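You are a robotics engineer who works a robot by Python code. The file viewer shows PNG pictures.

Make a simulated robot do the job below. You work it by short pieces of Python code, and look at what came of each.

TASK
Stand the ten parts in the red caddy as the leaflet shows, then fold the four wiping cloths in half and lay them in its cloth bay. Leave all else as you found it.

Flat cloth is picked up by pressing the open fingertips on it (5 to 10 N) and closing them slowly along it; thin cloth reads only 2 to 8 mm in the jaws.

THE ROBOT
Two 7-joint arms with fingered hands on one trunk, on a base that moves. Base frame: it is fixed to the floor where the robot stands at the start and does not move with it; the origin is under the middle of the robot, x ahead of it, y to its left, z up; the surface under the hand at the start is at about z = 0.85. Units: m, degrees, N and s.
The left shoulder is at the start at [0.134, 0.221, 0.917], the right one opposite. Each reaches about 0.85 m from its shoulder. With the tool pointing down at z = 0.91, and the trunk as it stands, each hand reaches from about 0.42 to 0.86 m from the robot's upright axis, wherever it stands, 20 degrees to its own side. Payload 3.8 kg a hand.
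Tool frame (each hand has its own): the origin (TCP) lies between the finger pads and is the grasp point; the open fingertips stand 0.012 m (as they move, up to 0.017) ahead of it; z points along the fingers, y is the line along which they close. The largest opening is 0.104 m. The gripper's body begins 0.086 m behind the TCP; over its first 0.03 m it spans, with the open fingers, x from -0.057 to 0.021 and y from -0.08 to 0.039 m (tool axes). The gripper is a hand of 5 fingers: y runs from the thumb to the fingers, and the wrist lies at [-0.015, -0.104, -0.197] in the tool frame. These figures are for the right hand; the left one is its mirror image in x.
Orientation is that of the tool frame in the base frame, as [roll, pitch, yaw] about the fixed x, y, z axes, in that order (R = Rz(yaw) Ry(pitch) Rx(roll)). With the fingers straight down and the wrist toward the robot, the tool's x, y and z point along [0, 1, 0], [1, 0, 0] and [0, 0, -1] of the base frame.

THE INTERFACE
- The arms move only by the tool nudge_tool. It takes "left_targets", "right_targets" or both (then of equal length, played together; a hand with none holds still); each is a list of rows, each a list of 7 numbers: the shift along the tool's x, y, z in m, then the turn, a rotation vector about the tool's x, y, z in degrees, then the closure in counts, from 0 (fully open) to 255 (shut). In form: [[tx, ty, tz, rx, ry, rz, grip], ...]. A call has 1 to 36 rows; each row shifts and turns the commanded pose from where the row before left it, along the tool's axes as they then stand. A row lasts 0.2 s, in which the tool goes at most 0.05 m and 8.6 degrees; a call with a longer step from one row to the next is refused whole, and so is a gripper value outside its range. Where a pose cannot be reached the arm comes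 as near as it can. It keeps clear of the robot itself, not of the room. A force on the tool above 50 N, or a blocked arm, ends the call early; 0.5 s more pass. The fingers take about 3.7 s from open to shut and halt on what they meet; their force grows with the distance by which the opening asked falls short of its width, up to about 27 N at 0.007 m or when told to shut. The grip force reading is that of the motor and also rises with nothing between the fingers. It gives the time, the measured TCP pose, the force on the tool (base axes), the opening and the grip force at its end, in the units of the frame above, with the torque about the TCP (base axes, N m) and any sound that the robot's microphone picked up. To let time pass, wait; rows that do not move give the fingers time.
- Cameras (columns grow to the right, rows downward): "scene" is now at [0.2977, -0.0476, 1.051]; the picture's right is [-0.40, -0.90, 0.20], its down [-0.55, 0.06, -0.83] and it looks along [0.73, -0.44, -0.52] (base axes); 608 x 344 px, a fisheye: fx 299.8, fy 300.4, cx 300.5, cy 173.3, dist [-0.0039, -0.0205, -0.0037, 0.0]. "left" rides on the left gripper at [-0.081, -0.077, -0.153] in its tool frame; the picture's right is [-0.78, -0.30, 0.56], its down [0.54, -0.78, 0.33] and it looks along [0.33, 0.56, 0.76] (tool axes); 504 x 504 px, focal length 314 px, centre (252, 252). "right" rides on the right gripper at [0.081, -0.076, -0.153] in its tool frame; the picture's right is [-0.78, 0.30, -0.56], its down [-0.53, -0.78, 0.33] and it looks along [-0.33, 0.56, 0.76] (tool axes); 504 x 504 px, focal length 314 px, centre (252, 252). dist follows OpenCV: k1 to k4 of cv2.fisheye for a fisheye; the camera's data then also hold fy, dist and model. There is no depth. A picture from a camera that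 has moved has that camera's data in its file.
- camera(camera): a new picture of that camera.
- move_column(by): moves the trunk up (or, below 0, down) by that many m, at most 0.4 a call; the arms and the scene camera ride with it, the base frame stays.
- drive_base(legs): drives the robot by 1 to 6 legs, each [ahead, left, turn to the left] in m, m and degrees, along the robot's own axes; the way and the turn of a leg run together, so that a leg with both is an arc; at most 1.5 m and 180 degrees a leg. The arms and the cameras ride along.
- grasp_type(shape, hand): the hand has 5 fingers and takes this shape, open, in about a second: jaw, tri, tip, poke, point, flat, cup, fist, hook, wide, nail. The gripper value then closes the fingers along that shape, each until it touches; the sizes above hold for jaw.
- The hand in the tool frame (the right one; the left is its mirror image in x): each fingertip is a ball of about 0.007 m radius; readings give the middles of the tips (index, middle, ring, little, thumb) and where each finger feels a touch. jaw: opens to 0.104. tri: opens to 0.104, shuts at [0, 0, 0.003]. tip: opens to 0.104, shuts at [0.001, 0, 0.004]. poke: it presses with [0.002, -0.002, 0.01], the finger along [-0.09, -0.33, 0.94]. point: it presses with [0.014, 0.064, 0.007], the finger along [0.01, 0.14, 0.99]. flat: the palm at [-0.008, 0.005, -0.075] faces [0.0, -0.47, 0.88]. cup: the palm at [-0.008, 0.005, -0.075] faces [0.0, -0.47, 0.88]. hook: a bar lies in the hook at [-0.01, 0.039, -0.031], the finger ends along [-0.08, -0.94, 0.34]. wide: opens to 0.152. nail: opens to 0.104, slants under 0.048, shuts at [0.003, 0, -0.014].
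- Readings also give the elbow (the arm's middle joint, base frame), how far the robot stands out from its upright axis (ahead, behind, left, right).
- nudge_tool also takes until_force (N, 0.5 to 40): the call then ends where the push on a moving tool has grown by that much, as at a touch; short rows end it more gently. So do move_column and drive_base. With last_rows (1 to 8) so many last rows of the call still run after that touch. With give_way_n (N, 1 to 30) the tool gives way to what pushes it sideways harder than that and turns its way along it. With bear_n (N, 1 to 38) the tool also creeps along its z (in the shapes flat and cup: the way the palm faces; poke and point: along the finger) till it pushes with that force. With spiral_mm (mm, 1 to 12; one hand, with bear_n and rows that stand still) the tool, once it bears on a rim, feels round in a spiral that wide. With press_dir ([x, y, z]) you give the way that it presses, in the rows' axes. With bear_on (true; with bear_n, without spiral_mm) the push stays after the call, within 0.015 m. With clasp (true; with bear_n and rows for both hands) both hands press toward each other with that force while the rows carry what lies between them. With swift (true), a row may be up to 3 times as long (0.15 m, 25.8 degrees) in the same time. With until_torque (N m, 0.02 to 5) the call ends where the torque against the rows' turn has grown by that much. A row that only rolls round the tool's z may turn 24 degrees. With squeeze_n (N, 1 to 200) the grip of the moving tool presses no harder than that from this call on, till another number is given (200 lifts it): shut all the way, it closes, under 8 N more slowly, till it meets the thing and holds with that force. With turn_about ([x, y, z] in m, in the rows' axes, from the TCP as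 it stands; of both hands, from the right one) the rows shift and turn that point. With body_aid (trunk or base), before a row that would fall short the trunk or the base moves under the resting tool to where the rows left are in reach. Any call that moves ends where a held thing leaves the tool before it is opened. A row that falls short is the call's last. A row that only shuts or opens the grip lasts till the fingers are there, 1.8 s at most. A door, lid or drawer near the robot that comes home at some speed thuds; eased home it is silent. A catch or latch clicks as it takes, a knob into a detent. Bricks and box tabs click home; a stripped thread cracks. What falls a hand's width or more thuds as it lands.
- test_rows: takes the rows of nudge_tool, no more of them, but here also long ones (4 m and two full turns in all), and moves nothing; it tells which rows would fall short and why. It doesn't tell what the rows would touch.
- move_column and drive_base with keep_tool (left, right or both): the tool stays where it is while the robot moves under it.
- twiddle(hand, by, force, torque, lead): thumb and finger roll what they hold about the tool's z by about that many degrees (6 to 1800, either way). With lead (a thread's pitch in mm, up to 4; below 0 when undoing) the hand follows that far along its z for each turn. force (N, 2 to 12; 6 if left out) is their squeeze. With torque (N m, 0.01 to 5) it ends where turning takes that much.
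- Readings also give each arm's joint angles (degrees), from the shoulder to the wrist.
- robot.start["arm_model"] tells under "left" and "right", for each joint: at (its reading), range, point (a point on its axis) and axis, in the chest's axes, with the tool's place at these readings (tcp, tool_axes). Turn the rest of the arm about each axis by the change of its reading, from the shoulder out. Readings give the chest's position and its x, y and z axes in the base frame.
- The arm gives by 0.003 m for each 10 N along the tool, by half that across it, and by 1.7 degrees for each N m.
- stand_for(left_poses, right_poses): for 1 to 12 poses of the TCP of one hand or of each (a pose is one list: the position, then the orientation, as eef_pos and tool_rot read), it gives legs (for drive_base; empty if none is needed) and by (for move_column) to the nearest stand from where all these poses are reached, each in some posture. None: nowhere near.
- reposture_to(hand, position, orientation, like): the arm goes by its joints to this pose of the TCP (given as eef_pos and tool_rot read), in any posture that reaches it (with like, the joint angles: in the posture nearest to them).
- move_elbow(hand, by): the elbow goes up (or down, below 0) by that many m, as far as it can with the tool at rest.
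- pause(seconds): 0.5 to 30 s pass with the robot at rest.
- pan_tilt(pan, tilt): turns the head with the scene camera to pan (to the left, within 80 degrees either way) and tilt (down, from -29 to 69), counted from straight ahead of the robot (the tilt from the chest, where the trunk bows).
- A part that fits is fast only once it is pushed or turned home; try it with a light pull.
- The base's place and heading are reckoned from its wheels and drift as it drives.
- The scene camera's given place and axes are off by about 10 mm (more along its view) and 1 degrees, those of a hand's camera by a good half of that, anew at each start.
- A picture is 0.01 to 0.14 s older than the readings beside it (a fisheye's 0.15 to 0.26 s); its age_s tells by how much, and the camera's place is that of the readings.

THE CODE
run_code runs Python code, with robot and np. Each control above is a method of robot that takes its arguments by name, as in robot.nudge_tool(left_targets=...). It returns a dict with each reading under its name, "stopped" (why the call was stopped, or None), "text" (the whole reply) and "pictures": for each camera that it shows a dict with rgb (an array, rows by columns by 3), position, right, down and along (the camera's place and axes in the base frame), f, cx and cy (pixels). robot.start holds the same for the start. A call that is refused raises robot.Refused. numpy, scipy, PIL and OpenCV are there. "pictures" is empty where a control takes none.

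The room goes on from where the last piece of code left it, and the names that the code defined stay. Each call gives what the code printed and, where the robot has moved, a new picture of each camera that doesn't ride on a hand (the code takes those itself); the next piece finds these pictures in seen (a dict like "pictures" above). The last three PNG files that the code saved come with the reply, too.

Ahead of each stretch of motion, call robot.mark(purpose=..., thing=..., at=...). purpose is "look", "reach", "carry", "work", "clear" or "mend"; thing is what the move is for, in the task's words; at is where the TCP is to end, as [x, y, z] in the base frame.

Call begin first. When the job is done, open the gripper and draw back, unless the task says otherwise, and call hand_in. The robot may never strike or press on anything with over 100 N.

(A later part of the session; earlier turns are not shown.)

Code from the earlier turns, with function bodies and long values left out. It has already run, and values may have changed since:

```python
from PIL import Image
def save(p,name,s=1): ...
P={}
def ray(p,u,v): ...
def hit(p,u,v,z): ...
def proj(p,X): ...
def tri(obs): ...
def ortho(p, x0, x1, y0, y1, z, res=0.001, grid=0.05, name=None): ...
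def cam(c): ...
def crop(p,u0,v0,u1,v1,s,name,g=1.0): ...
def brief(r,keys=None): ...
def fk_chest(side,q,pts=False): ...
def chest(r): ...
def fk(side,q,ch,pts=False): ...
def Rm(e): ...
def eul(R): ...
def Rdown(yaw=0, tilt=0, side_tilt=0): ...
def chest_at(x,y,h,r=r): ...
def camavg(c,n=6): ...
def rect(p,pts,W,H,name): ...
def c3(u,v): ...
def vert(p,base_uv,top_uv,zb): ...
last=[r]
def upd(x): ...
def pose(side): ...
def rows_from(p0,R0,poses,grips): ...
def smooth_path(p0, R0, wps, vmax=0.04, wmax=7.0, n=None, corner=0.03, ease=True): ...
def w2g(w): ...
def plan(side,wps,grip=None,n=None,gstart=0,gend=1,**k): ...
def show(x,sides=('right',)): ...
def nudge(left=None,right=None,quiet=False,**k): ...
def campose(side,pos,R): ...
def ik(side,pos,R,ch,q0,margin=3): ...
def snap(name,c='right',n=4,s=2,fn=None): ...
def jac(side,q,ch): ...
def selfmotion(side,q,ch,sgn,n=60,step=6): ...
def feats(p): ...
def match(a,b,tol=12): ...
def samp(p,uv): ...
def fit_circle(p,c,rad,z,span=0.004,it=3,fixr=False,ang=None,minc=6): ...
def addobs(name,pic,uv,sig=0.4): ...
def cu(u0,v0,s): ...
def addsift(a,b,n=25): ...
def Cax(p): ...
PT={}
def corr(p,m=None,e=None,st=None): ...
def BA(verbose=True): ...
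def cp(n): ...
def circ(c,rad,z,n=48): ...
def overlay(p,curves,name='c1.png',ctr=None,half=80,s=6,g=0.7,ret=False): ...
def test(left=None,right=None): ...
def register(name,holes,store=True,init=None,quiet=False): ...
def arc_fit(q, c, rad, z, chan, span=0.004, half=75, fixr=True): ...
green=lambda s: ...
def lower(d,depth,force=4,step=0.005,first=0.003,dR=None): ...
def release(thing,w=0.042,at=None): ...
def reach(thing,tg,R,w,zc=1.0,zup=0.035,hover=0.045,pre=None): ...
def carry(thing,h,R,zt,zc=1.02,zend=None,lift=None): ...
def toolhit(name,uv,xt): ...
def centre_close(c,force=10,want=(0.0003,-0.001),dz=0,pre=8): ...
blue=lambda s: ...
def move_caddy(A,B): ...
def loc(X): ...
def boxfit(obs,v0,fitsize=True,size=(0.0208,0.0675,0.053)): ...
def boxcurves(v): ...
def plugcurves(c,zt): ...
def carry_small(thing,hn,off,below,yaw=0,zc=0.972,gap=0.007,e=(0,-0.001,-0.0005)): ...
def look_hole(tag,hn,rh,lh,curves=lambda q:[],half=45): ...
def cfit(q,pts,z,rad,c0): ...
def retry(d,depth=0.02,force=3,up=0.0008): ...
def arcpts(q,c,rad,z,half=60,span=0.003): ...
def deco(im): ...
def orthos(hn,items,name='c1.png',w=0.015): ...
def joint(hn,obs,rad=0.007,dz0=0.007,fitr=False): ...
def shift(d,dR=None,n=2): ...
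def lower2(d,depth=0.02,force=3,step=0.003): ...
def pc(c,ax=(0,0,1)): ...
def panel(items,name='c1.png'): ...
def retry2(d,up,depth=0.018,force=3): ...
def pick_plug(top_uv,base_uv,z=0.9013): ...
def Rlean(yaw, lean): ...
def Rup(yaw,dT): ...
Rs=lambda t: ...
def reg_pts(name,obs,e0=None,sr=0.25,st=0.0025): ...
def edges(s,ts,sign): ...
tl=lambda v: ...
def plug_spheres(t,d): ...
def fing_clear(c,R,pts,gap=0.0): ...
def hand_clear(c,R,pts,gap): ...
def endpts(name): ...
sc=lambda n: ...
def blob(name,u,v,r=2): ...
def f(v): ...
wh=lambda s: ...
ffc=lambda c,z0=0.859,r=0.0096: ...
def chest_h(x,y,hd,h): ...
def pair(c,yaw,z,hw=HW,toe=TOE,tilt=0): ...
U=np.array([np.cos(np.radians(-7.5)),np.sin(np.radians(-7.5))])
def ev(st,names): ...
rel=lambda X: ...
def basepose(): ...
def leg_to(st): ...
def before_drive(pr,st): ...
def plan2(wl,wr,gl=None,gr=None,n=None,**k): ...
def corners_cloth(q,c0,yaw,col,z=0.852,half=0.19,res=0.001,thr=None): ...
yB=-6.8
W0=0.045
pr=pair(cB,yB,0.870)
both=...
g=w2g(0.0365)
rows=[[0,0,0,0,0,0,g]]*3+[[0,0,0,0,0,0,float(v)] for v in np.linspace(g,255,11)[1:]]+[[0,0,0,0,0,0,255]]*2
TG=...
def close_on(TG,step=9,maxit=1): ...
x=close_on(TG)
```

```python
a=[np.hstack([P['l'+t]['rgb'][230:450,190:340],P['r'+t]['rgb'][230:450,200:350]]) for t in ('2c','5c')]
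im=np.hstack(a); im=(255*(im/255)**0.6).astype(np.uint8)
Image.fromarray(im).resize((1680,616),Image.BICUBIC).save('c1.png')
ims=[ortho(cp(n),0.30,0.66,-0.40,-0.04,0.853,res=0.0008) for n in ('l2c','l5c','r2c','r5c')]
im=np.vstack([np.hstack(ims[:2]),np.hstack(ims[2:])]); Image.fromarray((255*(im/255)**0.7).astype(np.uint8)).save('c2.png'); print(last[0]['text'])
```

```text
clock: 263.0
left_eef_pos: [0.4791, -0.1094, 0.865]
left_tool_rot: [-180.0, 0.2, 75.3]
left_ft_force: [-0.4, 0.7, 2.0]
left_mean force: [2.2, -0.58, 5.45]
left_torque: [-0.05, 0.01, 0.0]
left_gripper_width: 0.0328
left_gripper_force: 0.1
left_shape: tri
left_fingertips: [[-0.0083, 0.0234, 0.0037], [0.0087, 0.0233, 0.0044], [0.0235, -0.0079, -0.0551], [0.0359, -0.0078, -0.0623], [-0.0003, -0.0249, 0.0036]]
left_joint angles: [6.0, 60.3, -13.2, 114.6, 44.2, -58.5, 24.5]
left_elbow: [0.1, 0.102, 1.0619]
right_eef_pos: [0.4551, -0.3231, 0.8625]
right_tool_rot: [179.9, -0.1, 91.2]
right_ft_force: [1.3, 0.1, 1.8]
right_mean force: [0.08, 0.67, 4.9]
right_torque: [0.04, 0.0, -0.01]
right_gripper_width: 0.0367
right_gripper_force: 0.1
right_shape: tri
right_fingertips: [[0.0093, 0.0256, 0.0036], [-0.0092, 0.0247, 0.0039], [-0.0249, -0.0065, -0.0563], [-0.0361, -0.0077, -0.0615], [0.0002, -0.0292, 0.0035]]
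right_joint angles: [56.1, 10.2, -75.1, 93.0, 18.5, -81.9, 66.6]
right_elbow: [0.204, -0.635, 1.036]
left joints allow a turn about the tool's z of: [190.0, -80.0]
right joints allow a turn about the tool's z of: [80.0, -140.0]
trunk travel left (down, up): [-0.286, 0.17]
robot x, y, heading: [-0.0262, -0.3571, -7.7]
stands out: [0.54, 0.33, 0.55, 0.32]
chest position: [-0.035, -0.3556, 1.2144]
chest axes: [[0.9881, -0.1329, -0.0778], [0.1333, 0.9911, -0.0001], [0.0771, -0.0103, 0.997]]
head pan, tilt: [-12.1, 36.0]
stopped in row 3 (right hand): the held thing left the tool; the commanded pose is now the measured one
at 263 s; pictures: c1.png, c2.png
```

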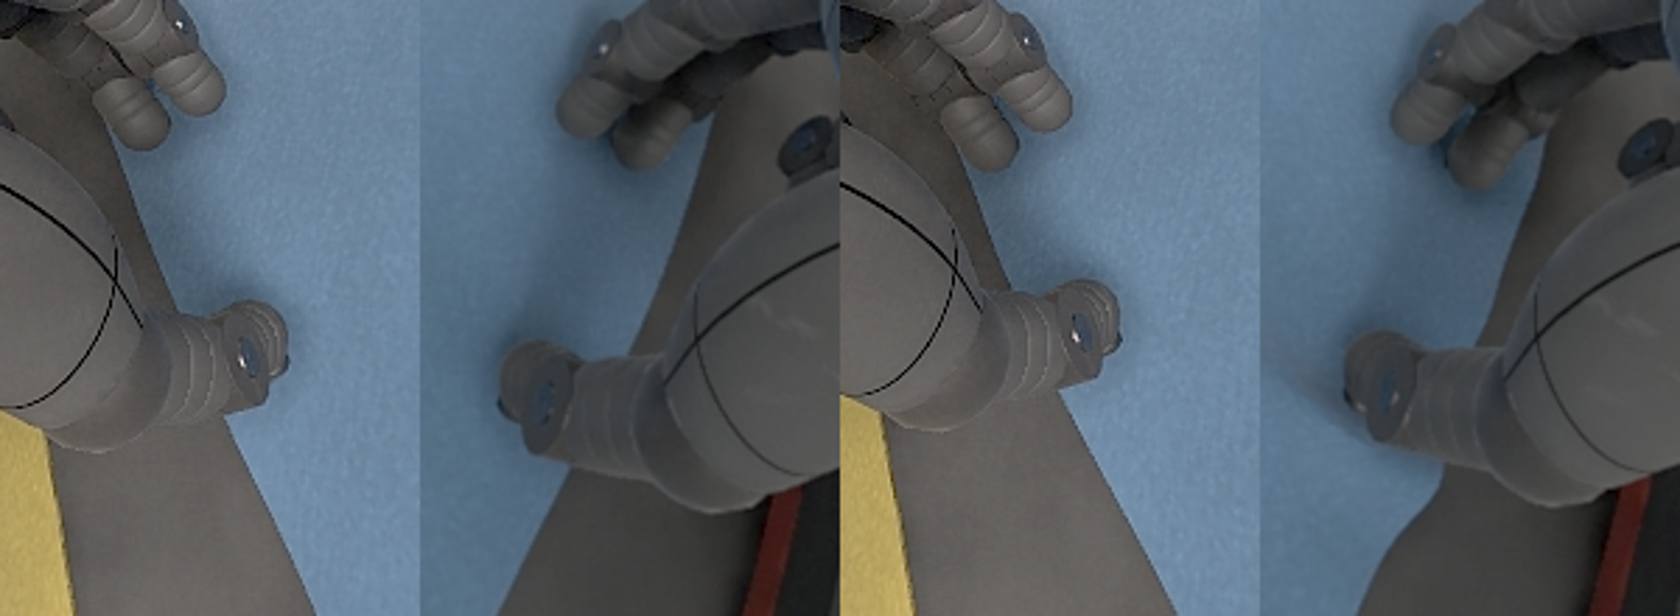

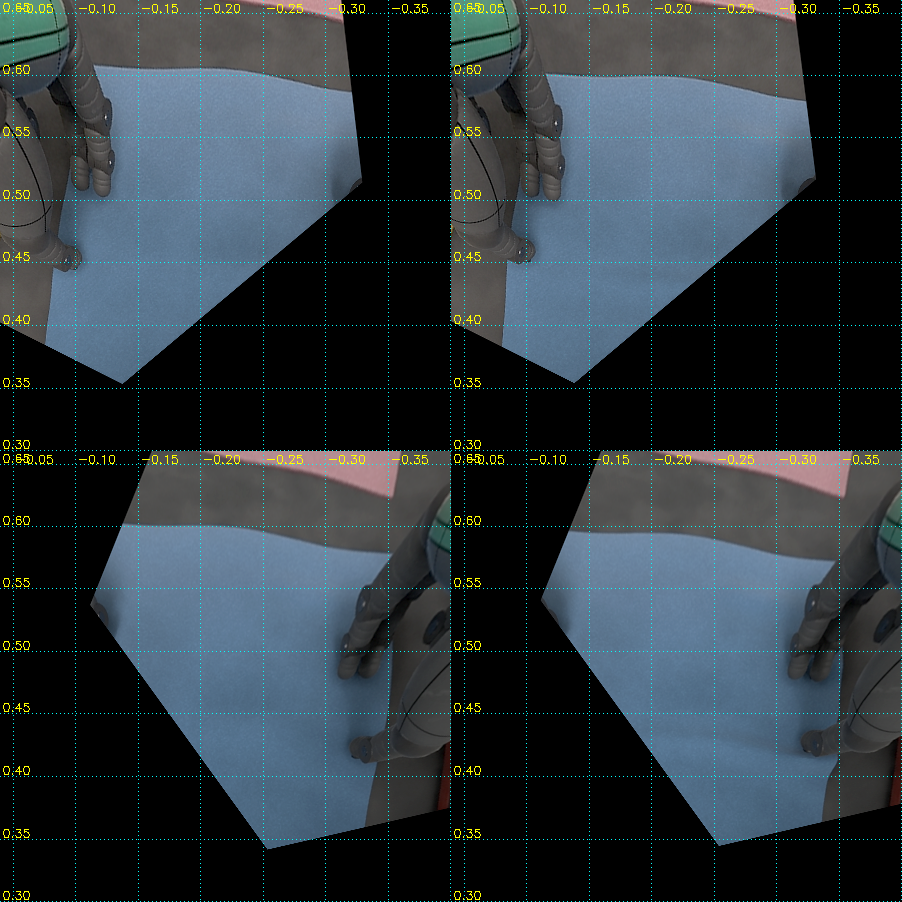

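```python
W0=0.058; g=w2g(W0)
pr=pair((0.462,-0.217),yB,0.865,tilt=2)
zc={'left':0.8652,'right':0.8625}; rw={}
for s in ('left','right'):
    p0,R0=pose(s); t,Rt=pr[s]; g0=w2g(last[0][s+'_gripper_width'])
    ps=[(p0+[0,0,0.006],R0)]+[(np.r_[t[:2],zc[s]+0.007],Rt)]*5+[(np.r_[t[:2],zc[s]+0.003],Rt),(np.r_[t[:2],zc[s]],Rt),(np.r_[t[:2],zc[s]-0.002],Rt)]+[(np.r_[t[:2],zc[s]-0.002],Rt)]*2
    rw[s]=rows_from(p0,R0,ps,[g0-4]+list(np.linspace(g0,g,6)[1:])+[g]*5)
robot.mark(purpose='mend',thing='blue wiping cloth',at=pr['right'][0].tolist())
x=nudge(rw['left'],rw['right']); print(x['left_fingertips'],x['right_fingertips']); both('6c')
```

```text
t 266.5 stopped: None
left [0.4757, -0.1095, 0.8656] [178.3, -0.2, 75.3] F [0.7, 0.4, 7.3] T [0.06, 0.34, -0.03] w 0.0588 gf 0.0 q [3.1, 61.0, -11.7, 116.1, 42.4, -56.2, 25.8]
right [0.4494, -0.3237, 0.8635] [177.9, -0.3, 91.2] F [2.1, 0.4, 8.3] T [-0.02, 0.33, -0.03] w 0.0571 gf 0.1 q [55.2, 11.2, -75.8, 95.4, 16.0, -82.0, 68.0]
  left_mean force : [0.34, 0.33, 6.14]
  right_mean force : [1.32, 0.3, 7.44]
  left joints allow a turn about the tool's z of : [190.0, -140.0]
  right joints allow a turn about the tool's z of : [90.0, -140.0]
[[-0.009, 0.0357, 0.0042], [0.0092, 0.0362, 0.0046], [0.0235, -0.0079, -0.0551], [0.0359, -0.0078, -0.0623], [0.0008, -0.0373, 0.0037]] [[0.0082, 0.0364, 0.0041], [-0.0078, 0.0364, 0.0036], [-0.0249, -0.0065, -0.0563], [-0.0361, -0.0077, -0.0615], [0.0001, -0.0358, 0.003]]
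at 266 s; pictures: scene, c1.png
```

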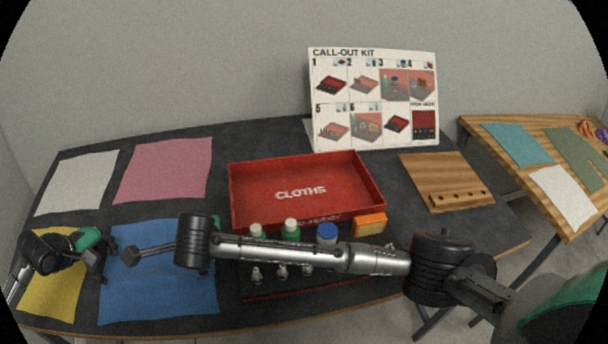

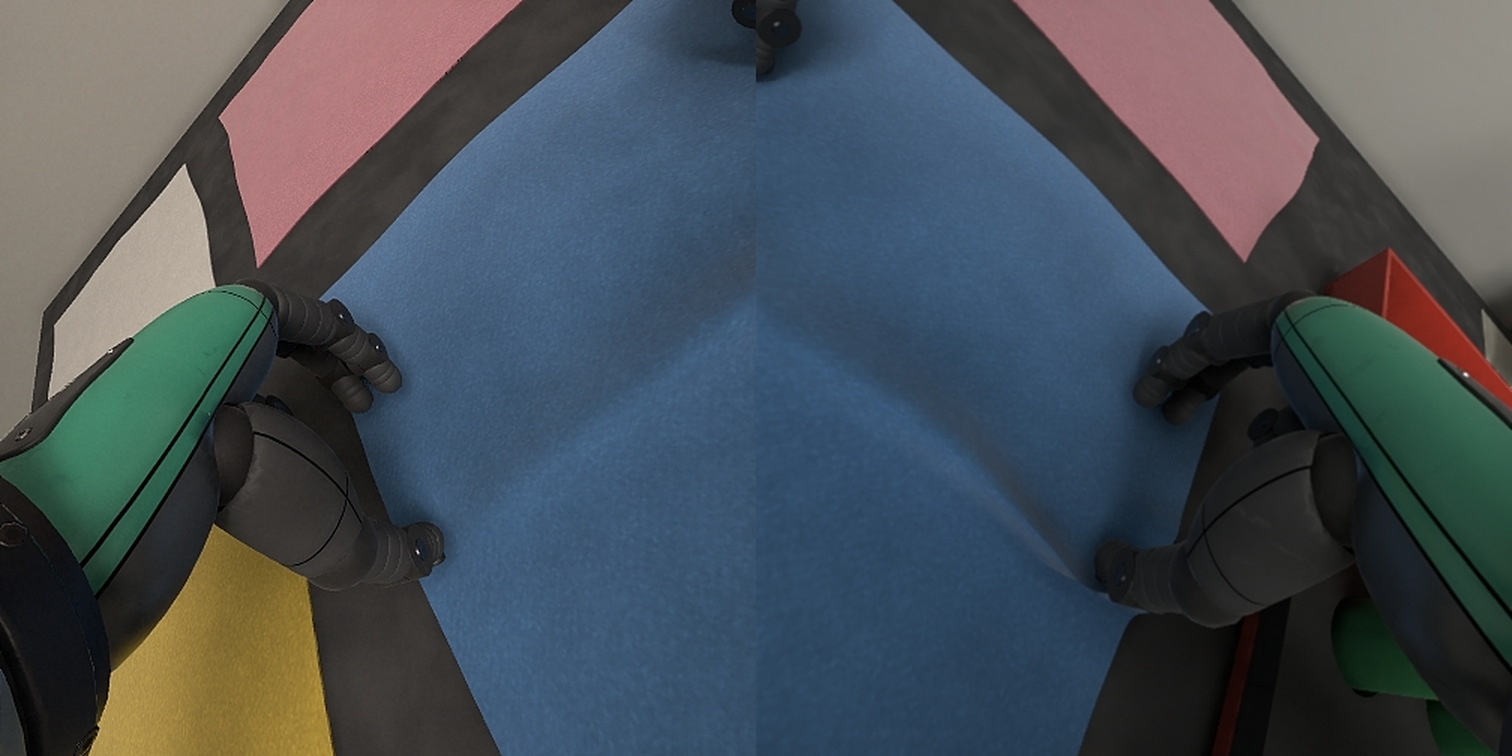

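```python
rl=[[0,0,0.0006,1.2,0,0,g]]+[[0,0,0,0,0,0,g]]*2; rr=[[0,0,0.0006,1.4,0,0,g]]+[[0,0,0,0,0,0,g]]*2
x=nudge(rl,rr); print(x['left_fingertips'],x['right_fingertips'])
```

```text
t 267.3 stopped: None
left [0.4766, -0.1091, 0.8649] [178.9, -0.3, 75.3] F [0.6, 0.5, 4.9] T [0.05, 0.16, -0.01] w 0.0585 gf 0.0 q [4.0, 60.8, -12.3, 115.8, 42.8, -57.1, 25.4]
right [0.45, -0.3236, 0.8625] [179.3, -0.3, 91.2] F [2.7, 0.0, 6.7] T [0.0, 0.21, -0.01] w 0.0574 gf 0.0 q [55.4, 10.8, -75.2, 94.5, 17.4, -82.2, 67.2]
  left_mean force : [0.57, 0.46, 5.01]
  right_mean force : [2.57, -0.04, 6.89]
  left joints allow a turn about the tool's z of : [190.0, -80.0]
  right joints allow a turn about the tool's z of : [90.0, -140.0]
[[-0.009, 0.0357, 0.0042], [0.0092, 0.0362, 0.0046], [0.0235, -0.0079, -0.0551], [0.0359, -0.0078, -0.0623], [-0.0004, -0.0374, 0.0029]] [[0.0082, 0.0364, 0.0041], [-0.0078, 0.0364, 0.0036], [-0.0249, -0.0065, -0.0563], [-0.0361, -0.0077, -0.0615], [0.0001, -0.0358, 0.003]]
at 267 s; pictures: scene
```

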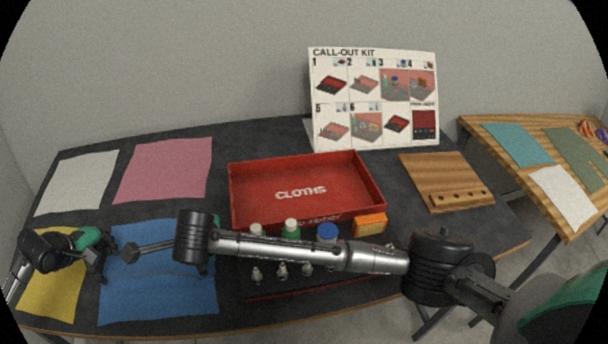

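```python
rl=[[0,0,0.0018,0.8,0,0,g],[0,0,0,0,0,0,g]]+[[0,0,0,0,0,0,255]]*3; rr=[[0,0,0.0012,0.6,0,0,g],[0,0,0,0,0,0,g]]+[[0,0,0,0,0,0,255]]*3
robot.mark(purpose='reach',thing='blue wiping cloth',at=[0.45,-0.3236,0.862])
x=nudge(rl,rr,squeeze_n=200); print(x['left_fingertips'],x['right_fingertips']); both('7c')
```

```text
t 271.7 stopped: None
left [0.477, -0.1101, 0.8635] [179.5, 0.0, 75.3] F [2.8, 0.8, 5.4] T [-0.11, -0.11, 0.0] w 0.014 gf 27.3 q [4.8, 60.4, -12.8, 115.1, 43.4, -57.5, 24.9]
right [0.4501, -0.3256, 0.8607] [179.7, 0.0, 91.1] F [1.4, -2.3, 6.7] T [0.01, 0.03, -0.02] w 0.0006 gf 27.1 q [55.3, 10.7, -75.1, 94.1, 17.7, -82.4, 66.9]
  left_mean force : [1.34, -0.13, 6.71]
  right_mean force : [0.75, -0.16, 6.93]
  left joints allow a turn about the tool's z of : [190.0, -80.0]
  right joints allow a turn about the tool's z of : [90.0, -140.0]
[[-0.0083, 0.0176, 0.0028], [0.0099, 0.0104, 0.0008], [0.0256, -0.0071, -0.0628], [0.0362, -0.0067, -0.0674], [-0.0029, 0.0071, -0.0046]] [[0.0123, 0.0024, 0.0016], [-0.0099, 0.0038, 0.0029], [-0.0248, -0.004, -0.0661], [-0.0367, -0.0051, -0.0696], [0.0008, -0.0045, -0.0001]]
at 273 s; pictures: scene, c1.png
```

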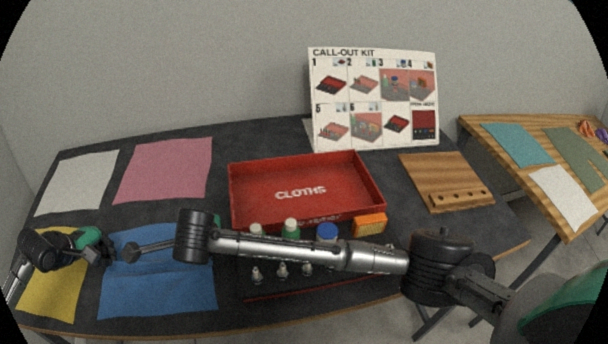

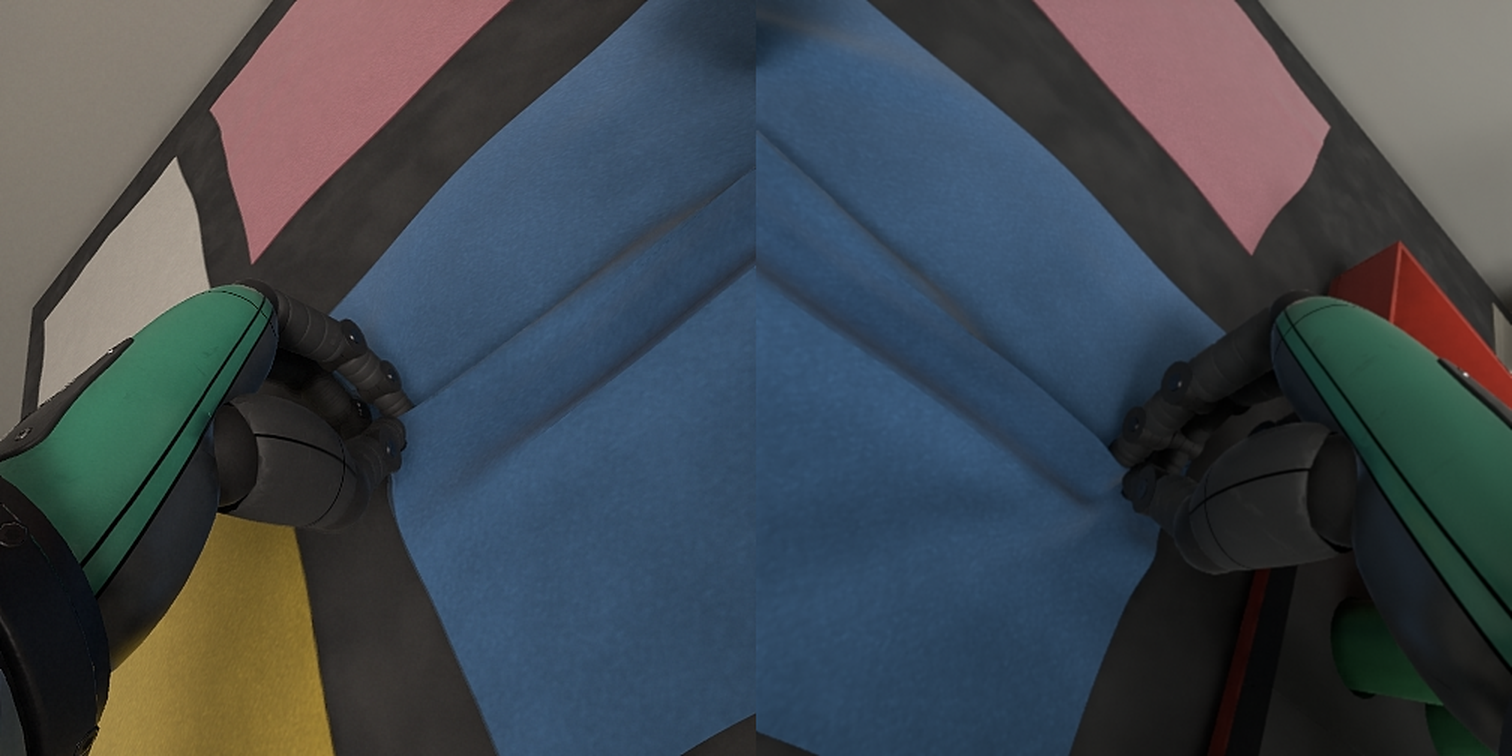

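```python
snap('l7c','left',n=8,s=0); snap('r7c',n=8,s=0); snap('s7c','scene',n=8,s=0)
im=np.hstack([P['l7c']['rgb'][220:380,200:340],P['r7c']['rgb'][240:400,180:320]]); im=(255*(im/255)**0.55).astype(np.uint8)
Image.fromarray(im).resize((1680,960),Image.BICUBIC).save('c1.png')
crop(P['s7c'],60,200,250,335,7,'c2.png',0.7); print(last[0].get('left_touch'),last[0].get('right_touch'))
```

```text
None None
at 273 s; pictures: c1.png, c2.png
```

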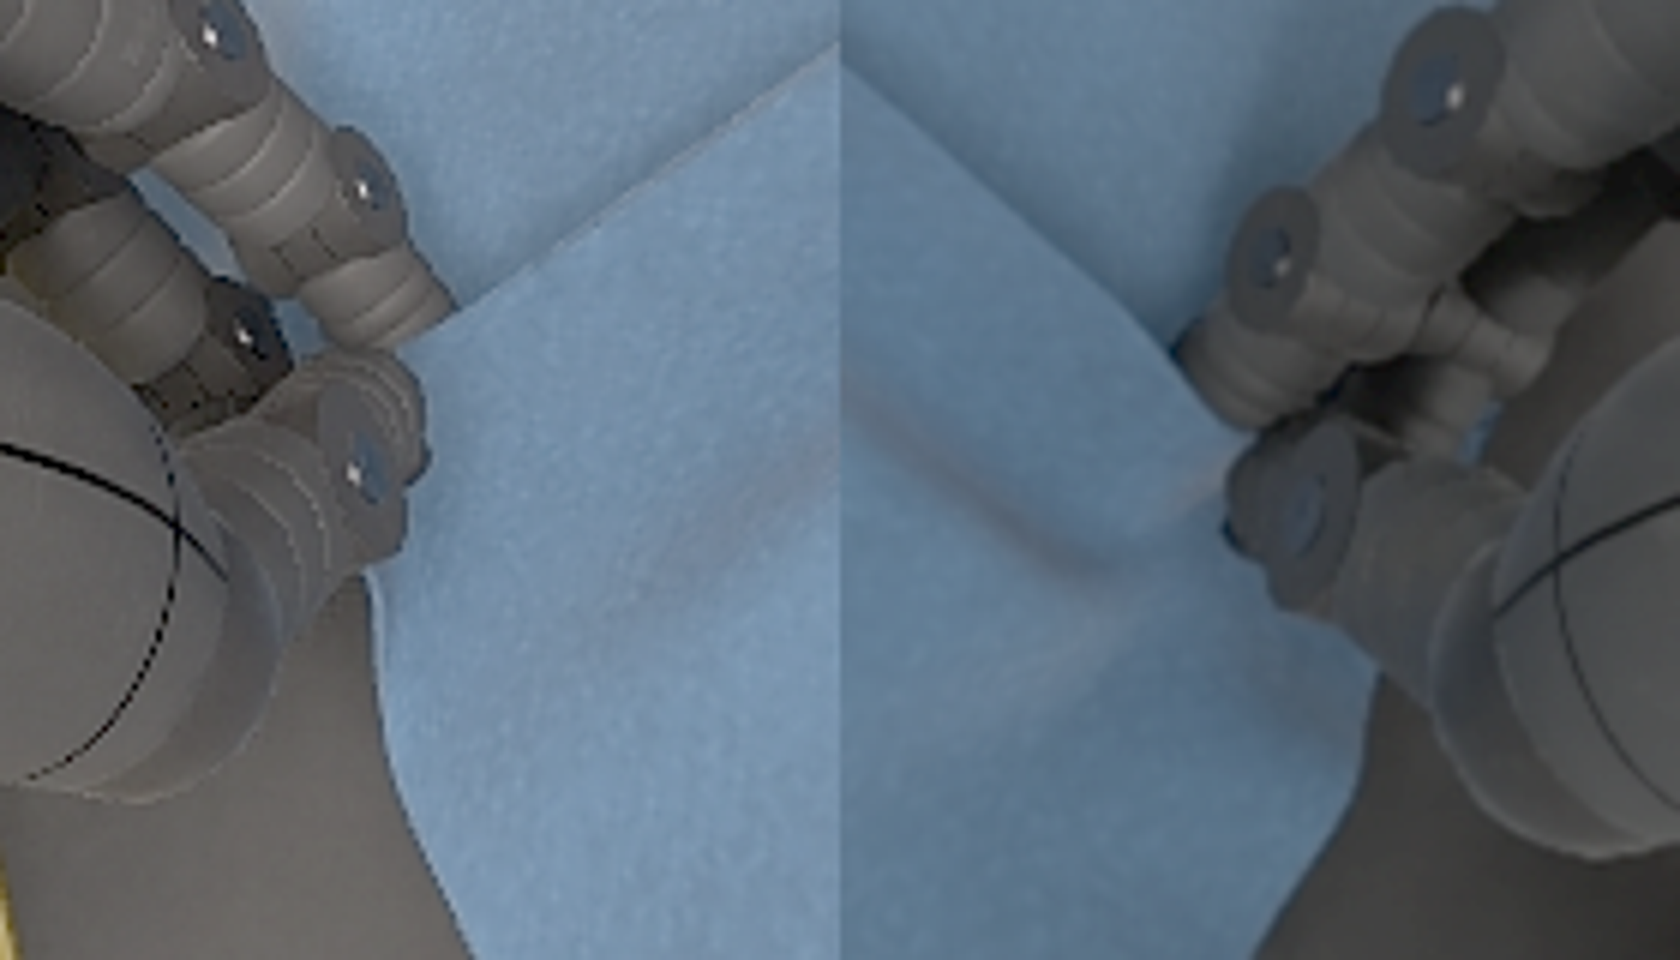

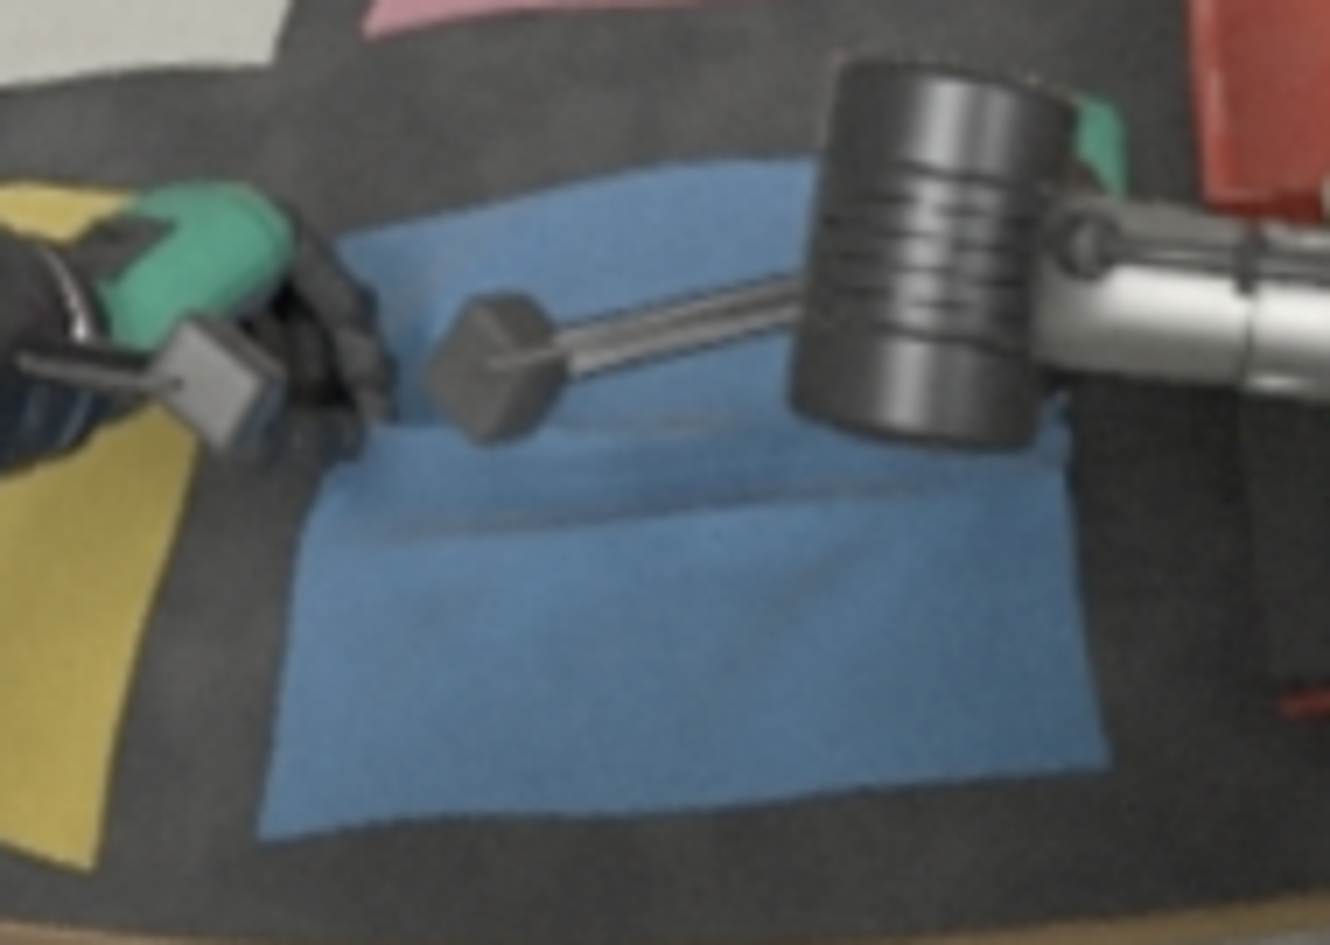

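```python
robot.mark(purpose='work',thing='blue wiping cloth',at=[0.46,-0.3236,1.03])
rows=[[0,0,-d,0,0,0,255] for d in (0.003,0.004,0.006,0.008,0.009,0.009,0.006,0.003)]
x=nudge(rows,rows); print(x['left_fingertips'],x['right_fingertips']); both('8c'); snap('s8c','scene',n=4,s=0); crop(P['s8c'],40,180,260,335,6,'c2.png',0.7)
```

```text
t 275.3 stopped: None
left [0.475, -0.109, 0.908] [179.9, 0.1, 75.3] F [0.0, 0.0, -0.2] T [-0.01, 0.0, 0.0] w 0.0056 gf 27.2 q [6.6, 63.8, -9.4, 118.8, 48.5, -62.7, 25.8]
right [0.4497, -0.3237, 0.9057] [179.9, 0.0, 91.2] F [-0.1, 0.0, -0.1] T [0.0, -0.01, -0.02] w 0.0 gf 27.1 q [58.6, 10.4, -72.5, 97.5, 21.3, -87.8, 65.6]
  left joints allow a turn about the tool's z of : [190.0, -70.0]
  right joints allow a turn about the tool's z of : [50.0, -150.0]
[[-0.0115, 0.0184, 0.0037], [0.0094, 0.0004, -0.003], [0.0259, -0.0042, -0.066], [0.0371, -0.005, -0.0699], [-0.0046, 0.0075, -0.0032]] [[0.0104, 0.002, 0.0042], [-0.0086, 0.003, 0.0044], [-0.0248, -0.004, -0.0661], [-0.0367, -0.0051, -0.0696], [0.0015, -0.0052, 0.001]]
at 275 s; pictures: scene, c1.png, c2.png
```

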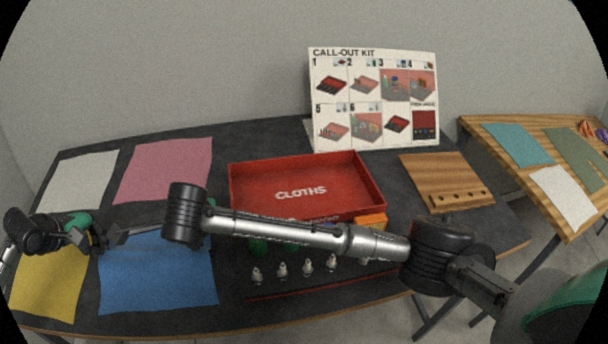

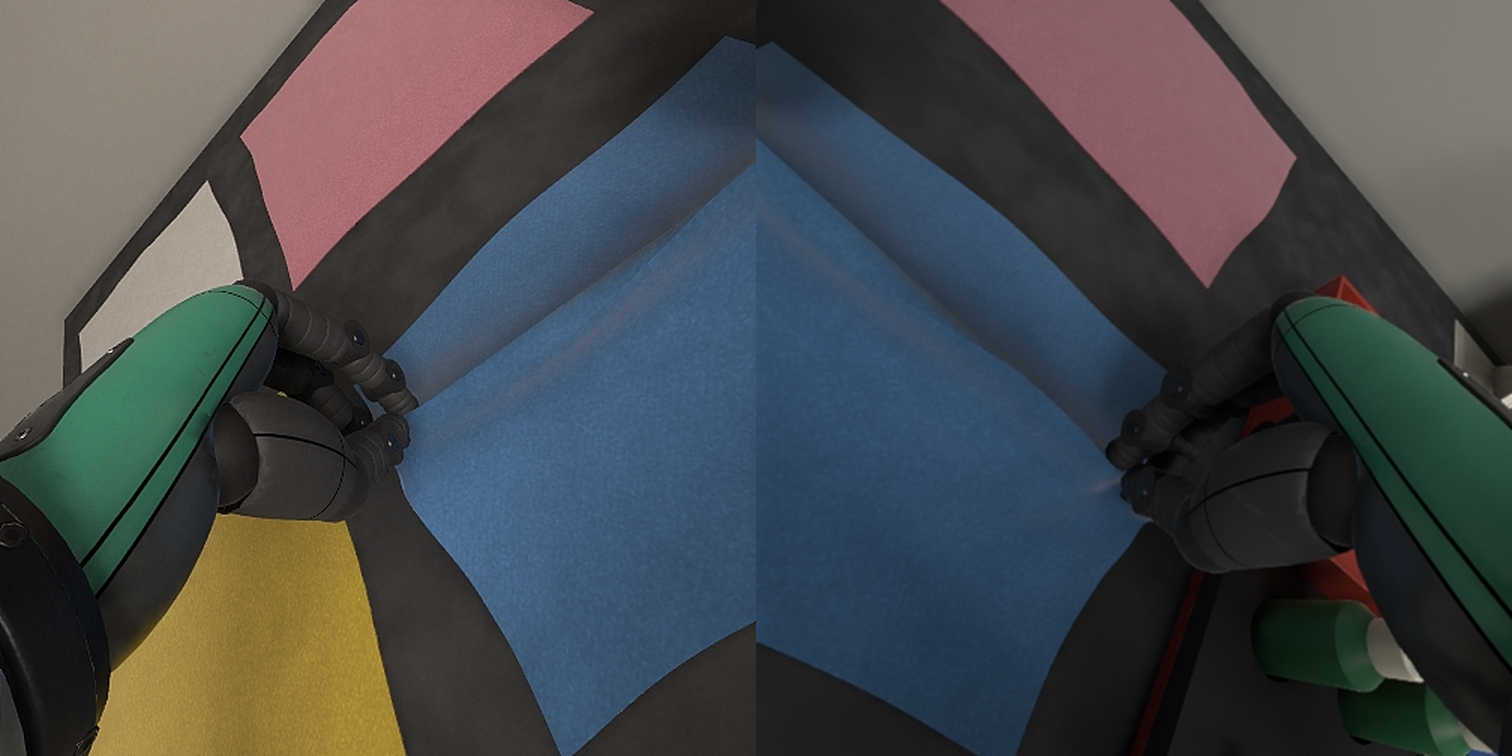

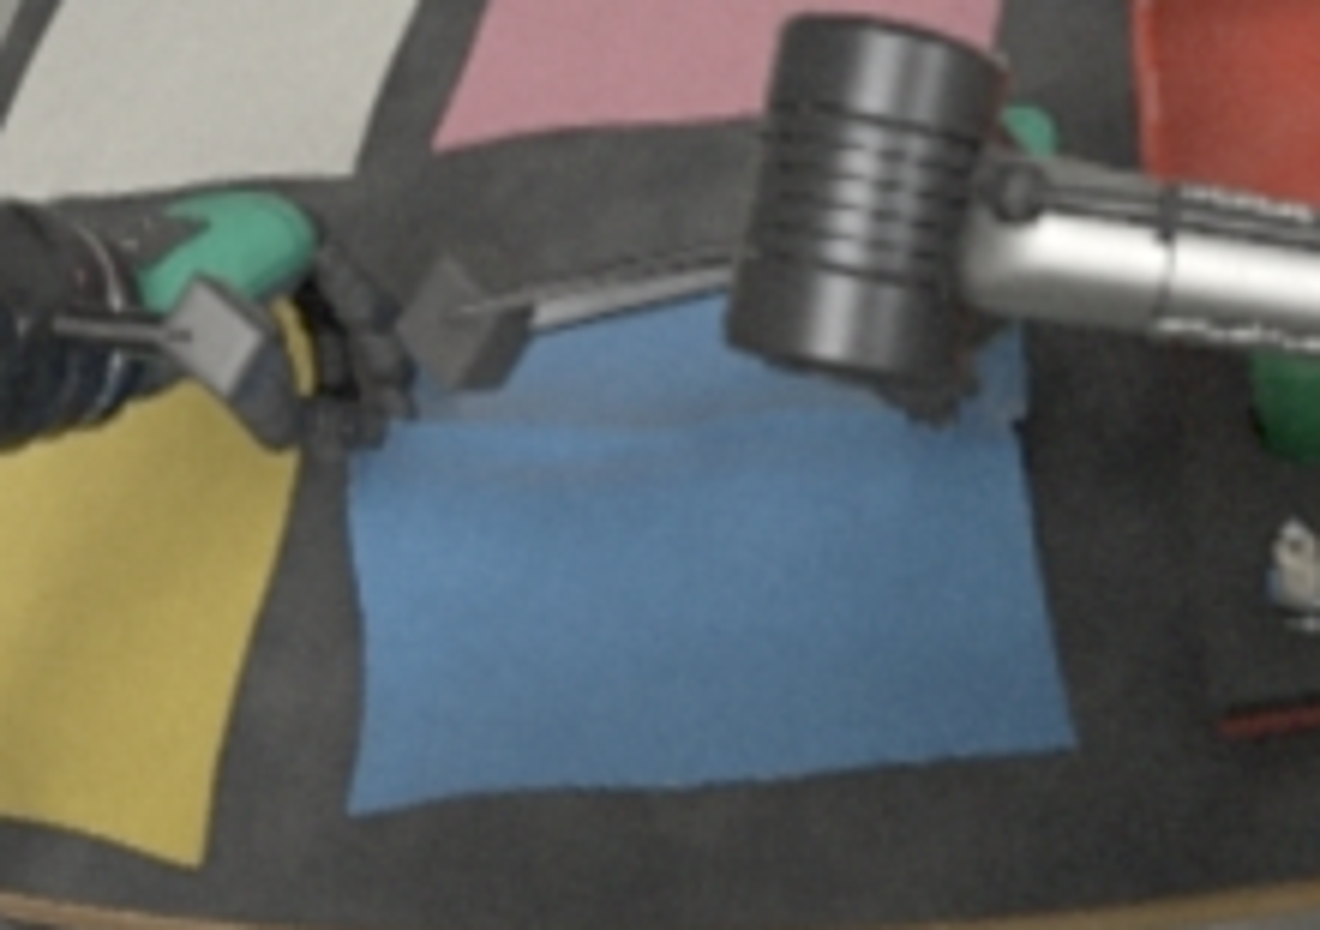

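```python
V=np.array([-U[1],U[0]])
def uv2(u,v): return U*u+V*v
def cur_pair():
    (pl,Rl),(pr_,Rr_)=pose('left'),pose('right'); c=(pl+pr_)/2; d=(pl-pr_)[:2]; return c,np.degrees(np.arctan2(-d[0],d[1])),np.linalg.norm(d)/2
c,yw,hw=cur_pair(); print(c,yw,hw,c[:2]@U,c[:2]@V)
def path2(seq,hw,gl=None,gr=None,**k):
    prs=[pair(cc,yy,z,hw=hw,tilt=t) for cc,yy,z,t in seq]
    return plan2([p['left'] for p in prs],[p['right'] for p in prs],gl=gl,gr=gr,**k)
L,Rr=path2([(c[:2],yw,0.985,3),(uv2(0.55,c[:2]@V-0.02),-7.5,1.045,8)],hw,vmax=0.022,corner=0.03); print(len(L))
if test(L,Rr):
    x=nudge(L,Rr); print(x['left_fingertips'],x['right_fingertips']); both('9c'); snap('s9c','scene',n=4,s=0); crop(P['s9c'],0,130,300,335,5,'c2.png',0.7)
```

```text
[ 0.4623 -0.2163  0.9068] -6.720675085065611 0.10809276108972331 0.48663387334298935 -0.15415031078528302
11
TEST: every row is in reach
t 277.9 stopped: None
left [0.5372, -0.1376, 1.0441] [172.0, -0.2, 74.5] F [0.1, 0.1, -0.5] T [-0.04, -0.02, -0.01] w 0.0056 gf 26.7 q [34.7, 57.7, -15.9, 114.9, 52.0, -75.5, 23.2]
right [0.5081, -0.3519, 1.0452] [171.9, -0.4, 90.8] F [0.1, 0.0, -0.3] T [-0.01, 0.0, -0.02] w 0.0 gf 27.0 q [70.0, 10.4, -62.4, 97.5, 26.1, -92.2, 58.2]
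  left joints allow a turn about the tool's z of : [190.0, -150.0]
  right joints allow a turn about the tool's z of : [100.0, -140.0]
[[-0.0115, 0.0184, 0.0037], [0.0094, 0.0004, -0.003], [0.0259, -0.0042, -0.066], [0.0371, -0.005, -0.0699], [-0.0046, 0.0075, -0.0032]] [[0.0104, 0.002, 0.0042], [-0.0096, 0.002, 0.004], [-0.0248, -0.004, -0.0661], [-0.0367, -0.0051, -0.0696], [0.0015, -0.0052, 0.001]]
at 279 s; pictures: scene, c1.png, c2.png
```

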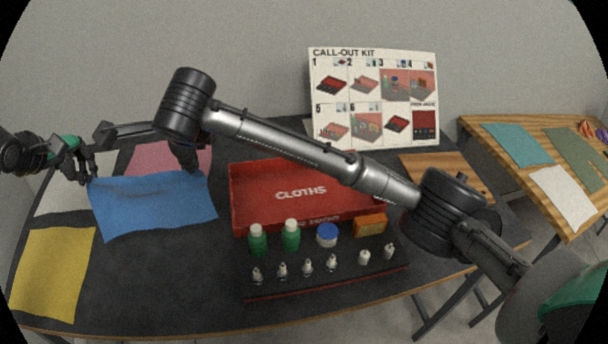

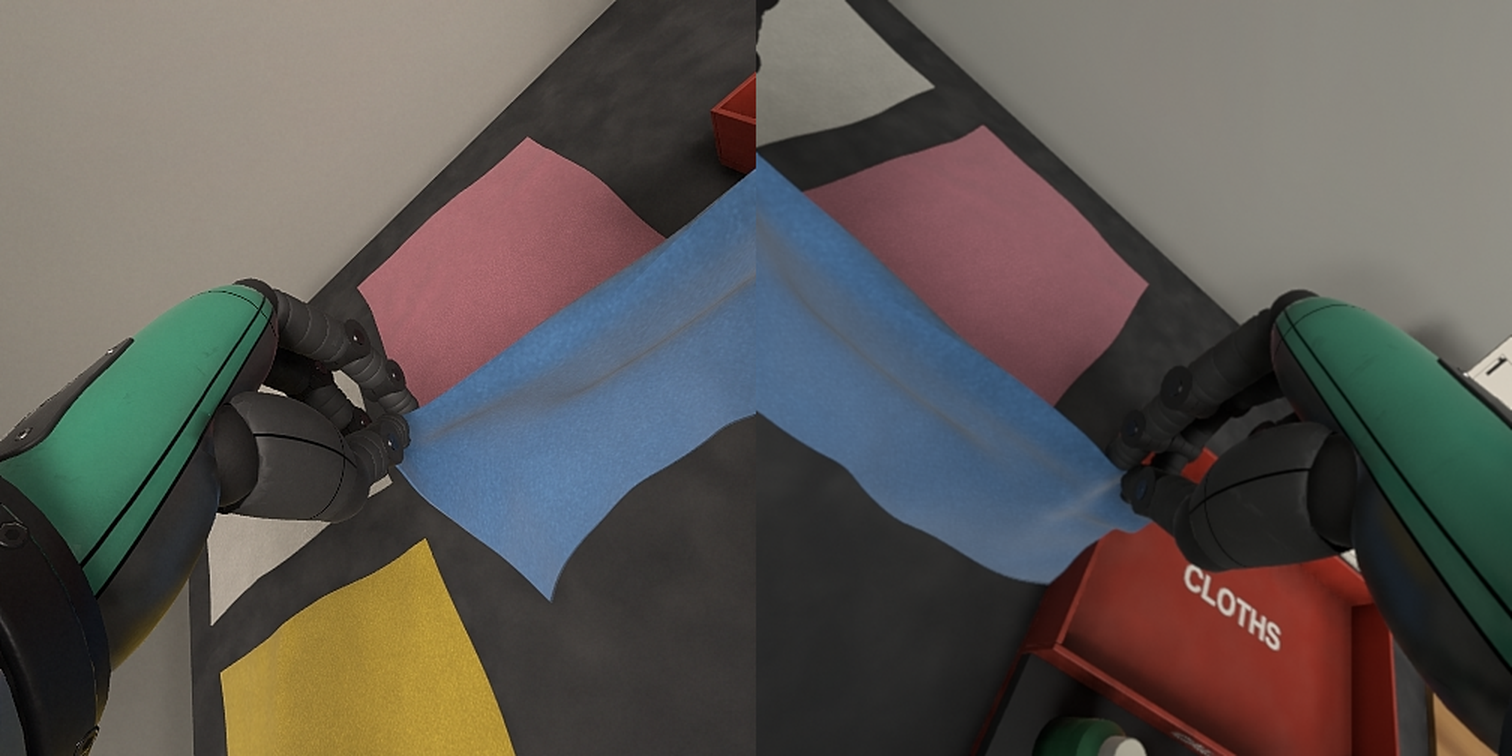

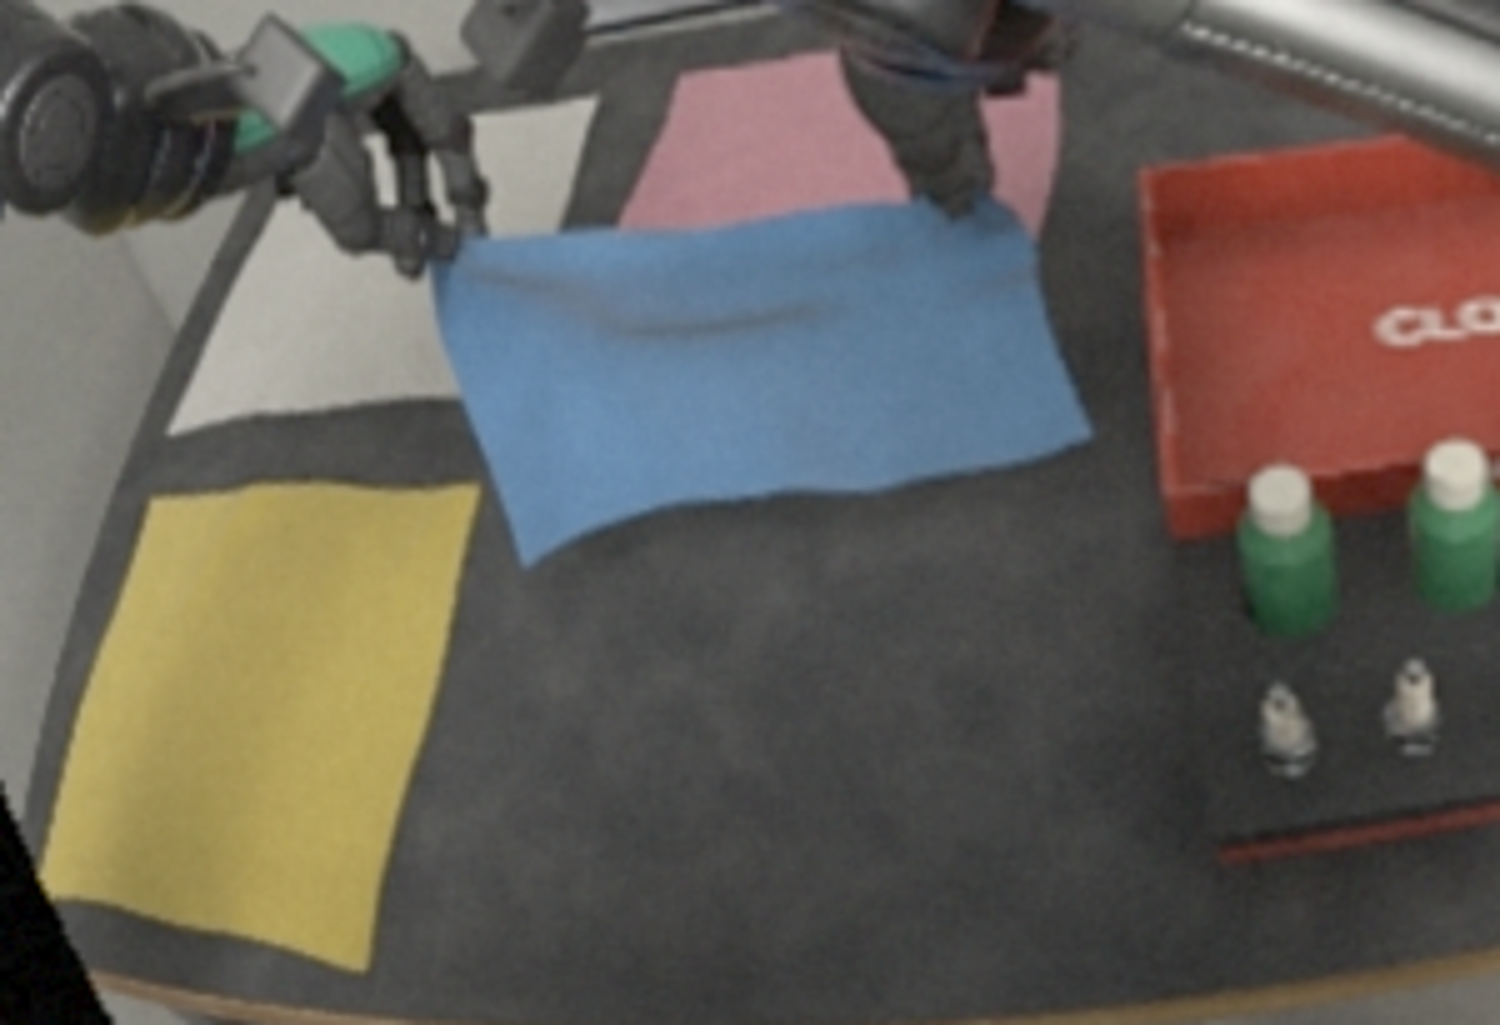

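```python
qs=cp('s9c'); ql=cp('l9c'); qr=cp('r9c')
def uvz(X): return np.array([X[:2]@U,X[:2]@V,X[2]]).round(4)
for nm,obs in [('L corner',[(ql,368,400),(qs,105.6,243.6)]),('R corner',[(qr,194.7,388.7),(qs,218.4,217.4)])]:
    X,res=tri(obs); print(nm,uvz(X),res)
print('hands',uvz(pose('left')[0]),uvz(pose('right')[0]))
for k in ('cFL','cFR','cBR','cBL'): print(k,uvz(PT[k]) if k in PT else None)
rim=np.array([PT[k] for k in ('cFL','cFR','cBR','cBL','cFL')])+[0,-0.003,0]
im=overlay(cp('s7c'),[rim],ctr=(305,200),half=95,s=5,g=0.7,ret=True)
im2=overlay(qr,[rim],ctr=(310,400),half=159,s=3,g=0.6,ret=True)[:950]
Image.fromarray(np.hstack([im,im2])).save('c1.png')
```

```text
L corner [ 0.5134 -0.059   0.9068] [array([ 0.3, -1.1]), array([-0.3,  0.2])]
R corner [ 0.5393 -0.3125  0.9181] [array([ 0.1, -0. ]), array([-0. ,  0.1])]
hands [ 0.5506 -0.0663  1.0441] [ 0.5497 -0.2826  1.0452]
cFL [ 0.5178 -0.334   0.8986]
cFR [ 0.514  -0.664   0.9031]
cBR [ 0.7175 -0.6653  0.9023]
cBL [ 0.7174 -0.3383  0.9073]
crop 210 105 5
crop 151 186 3
at 279 s; pictures: c1.png
```

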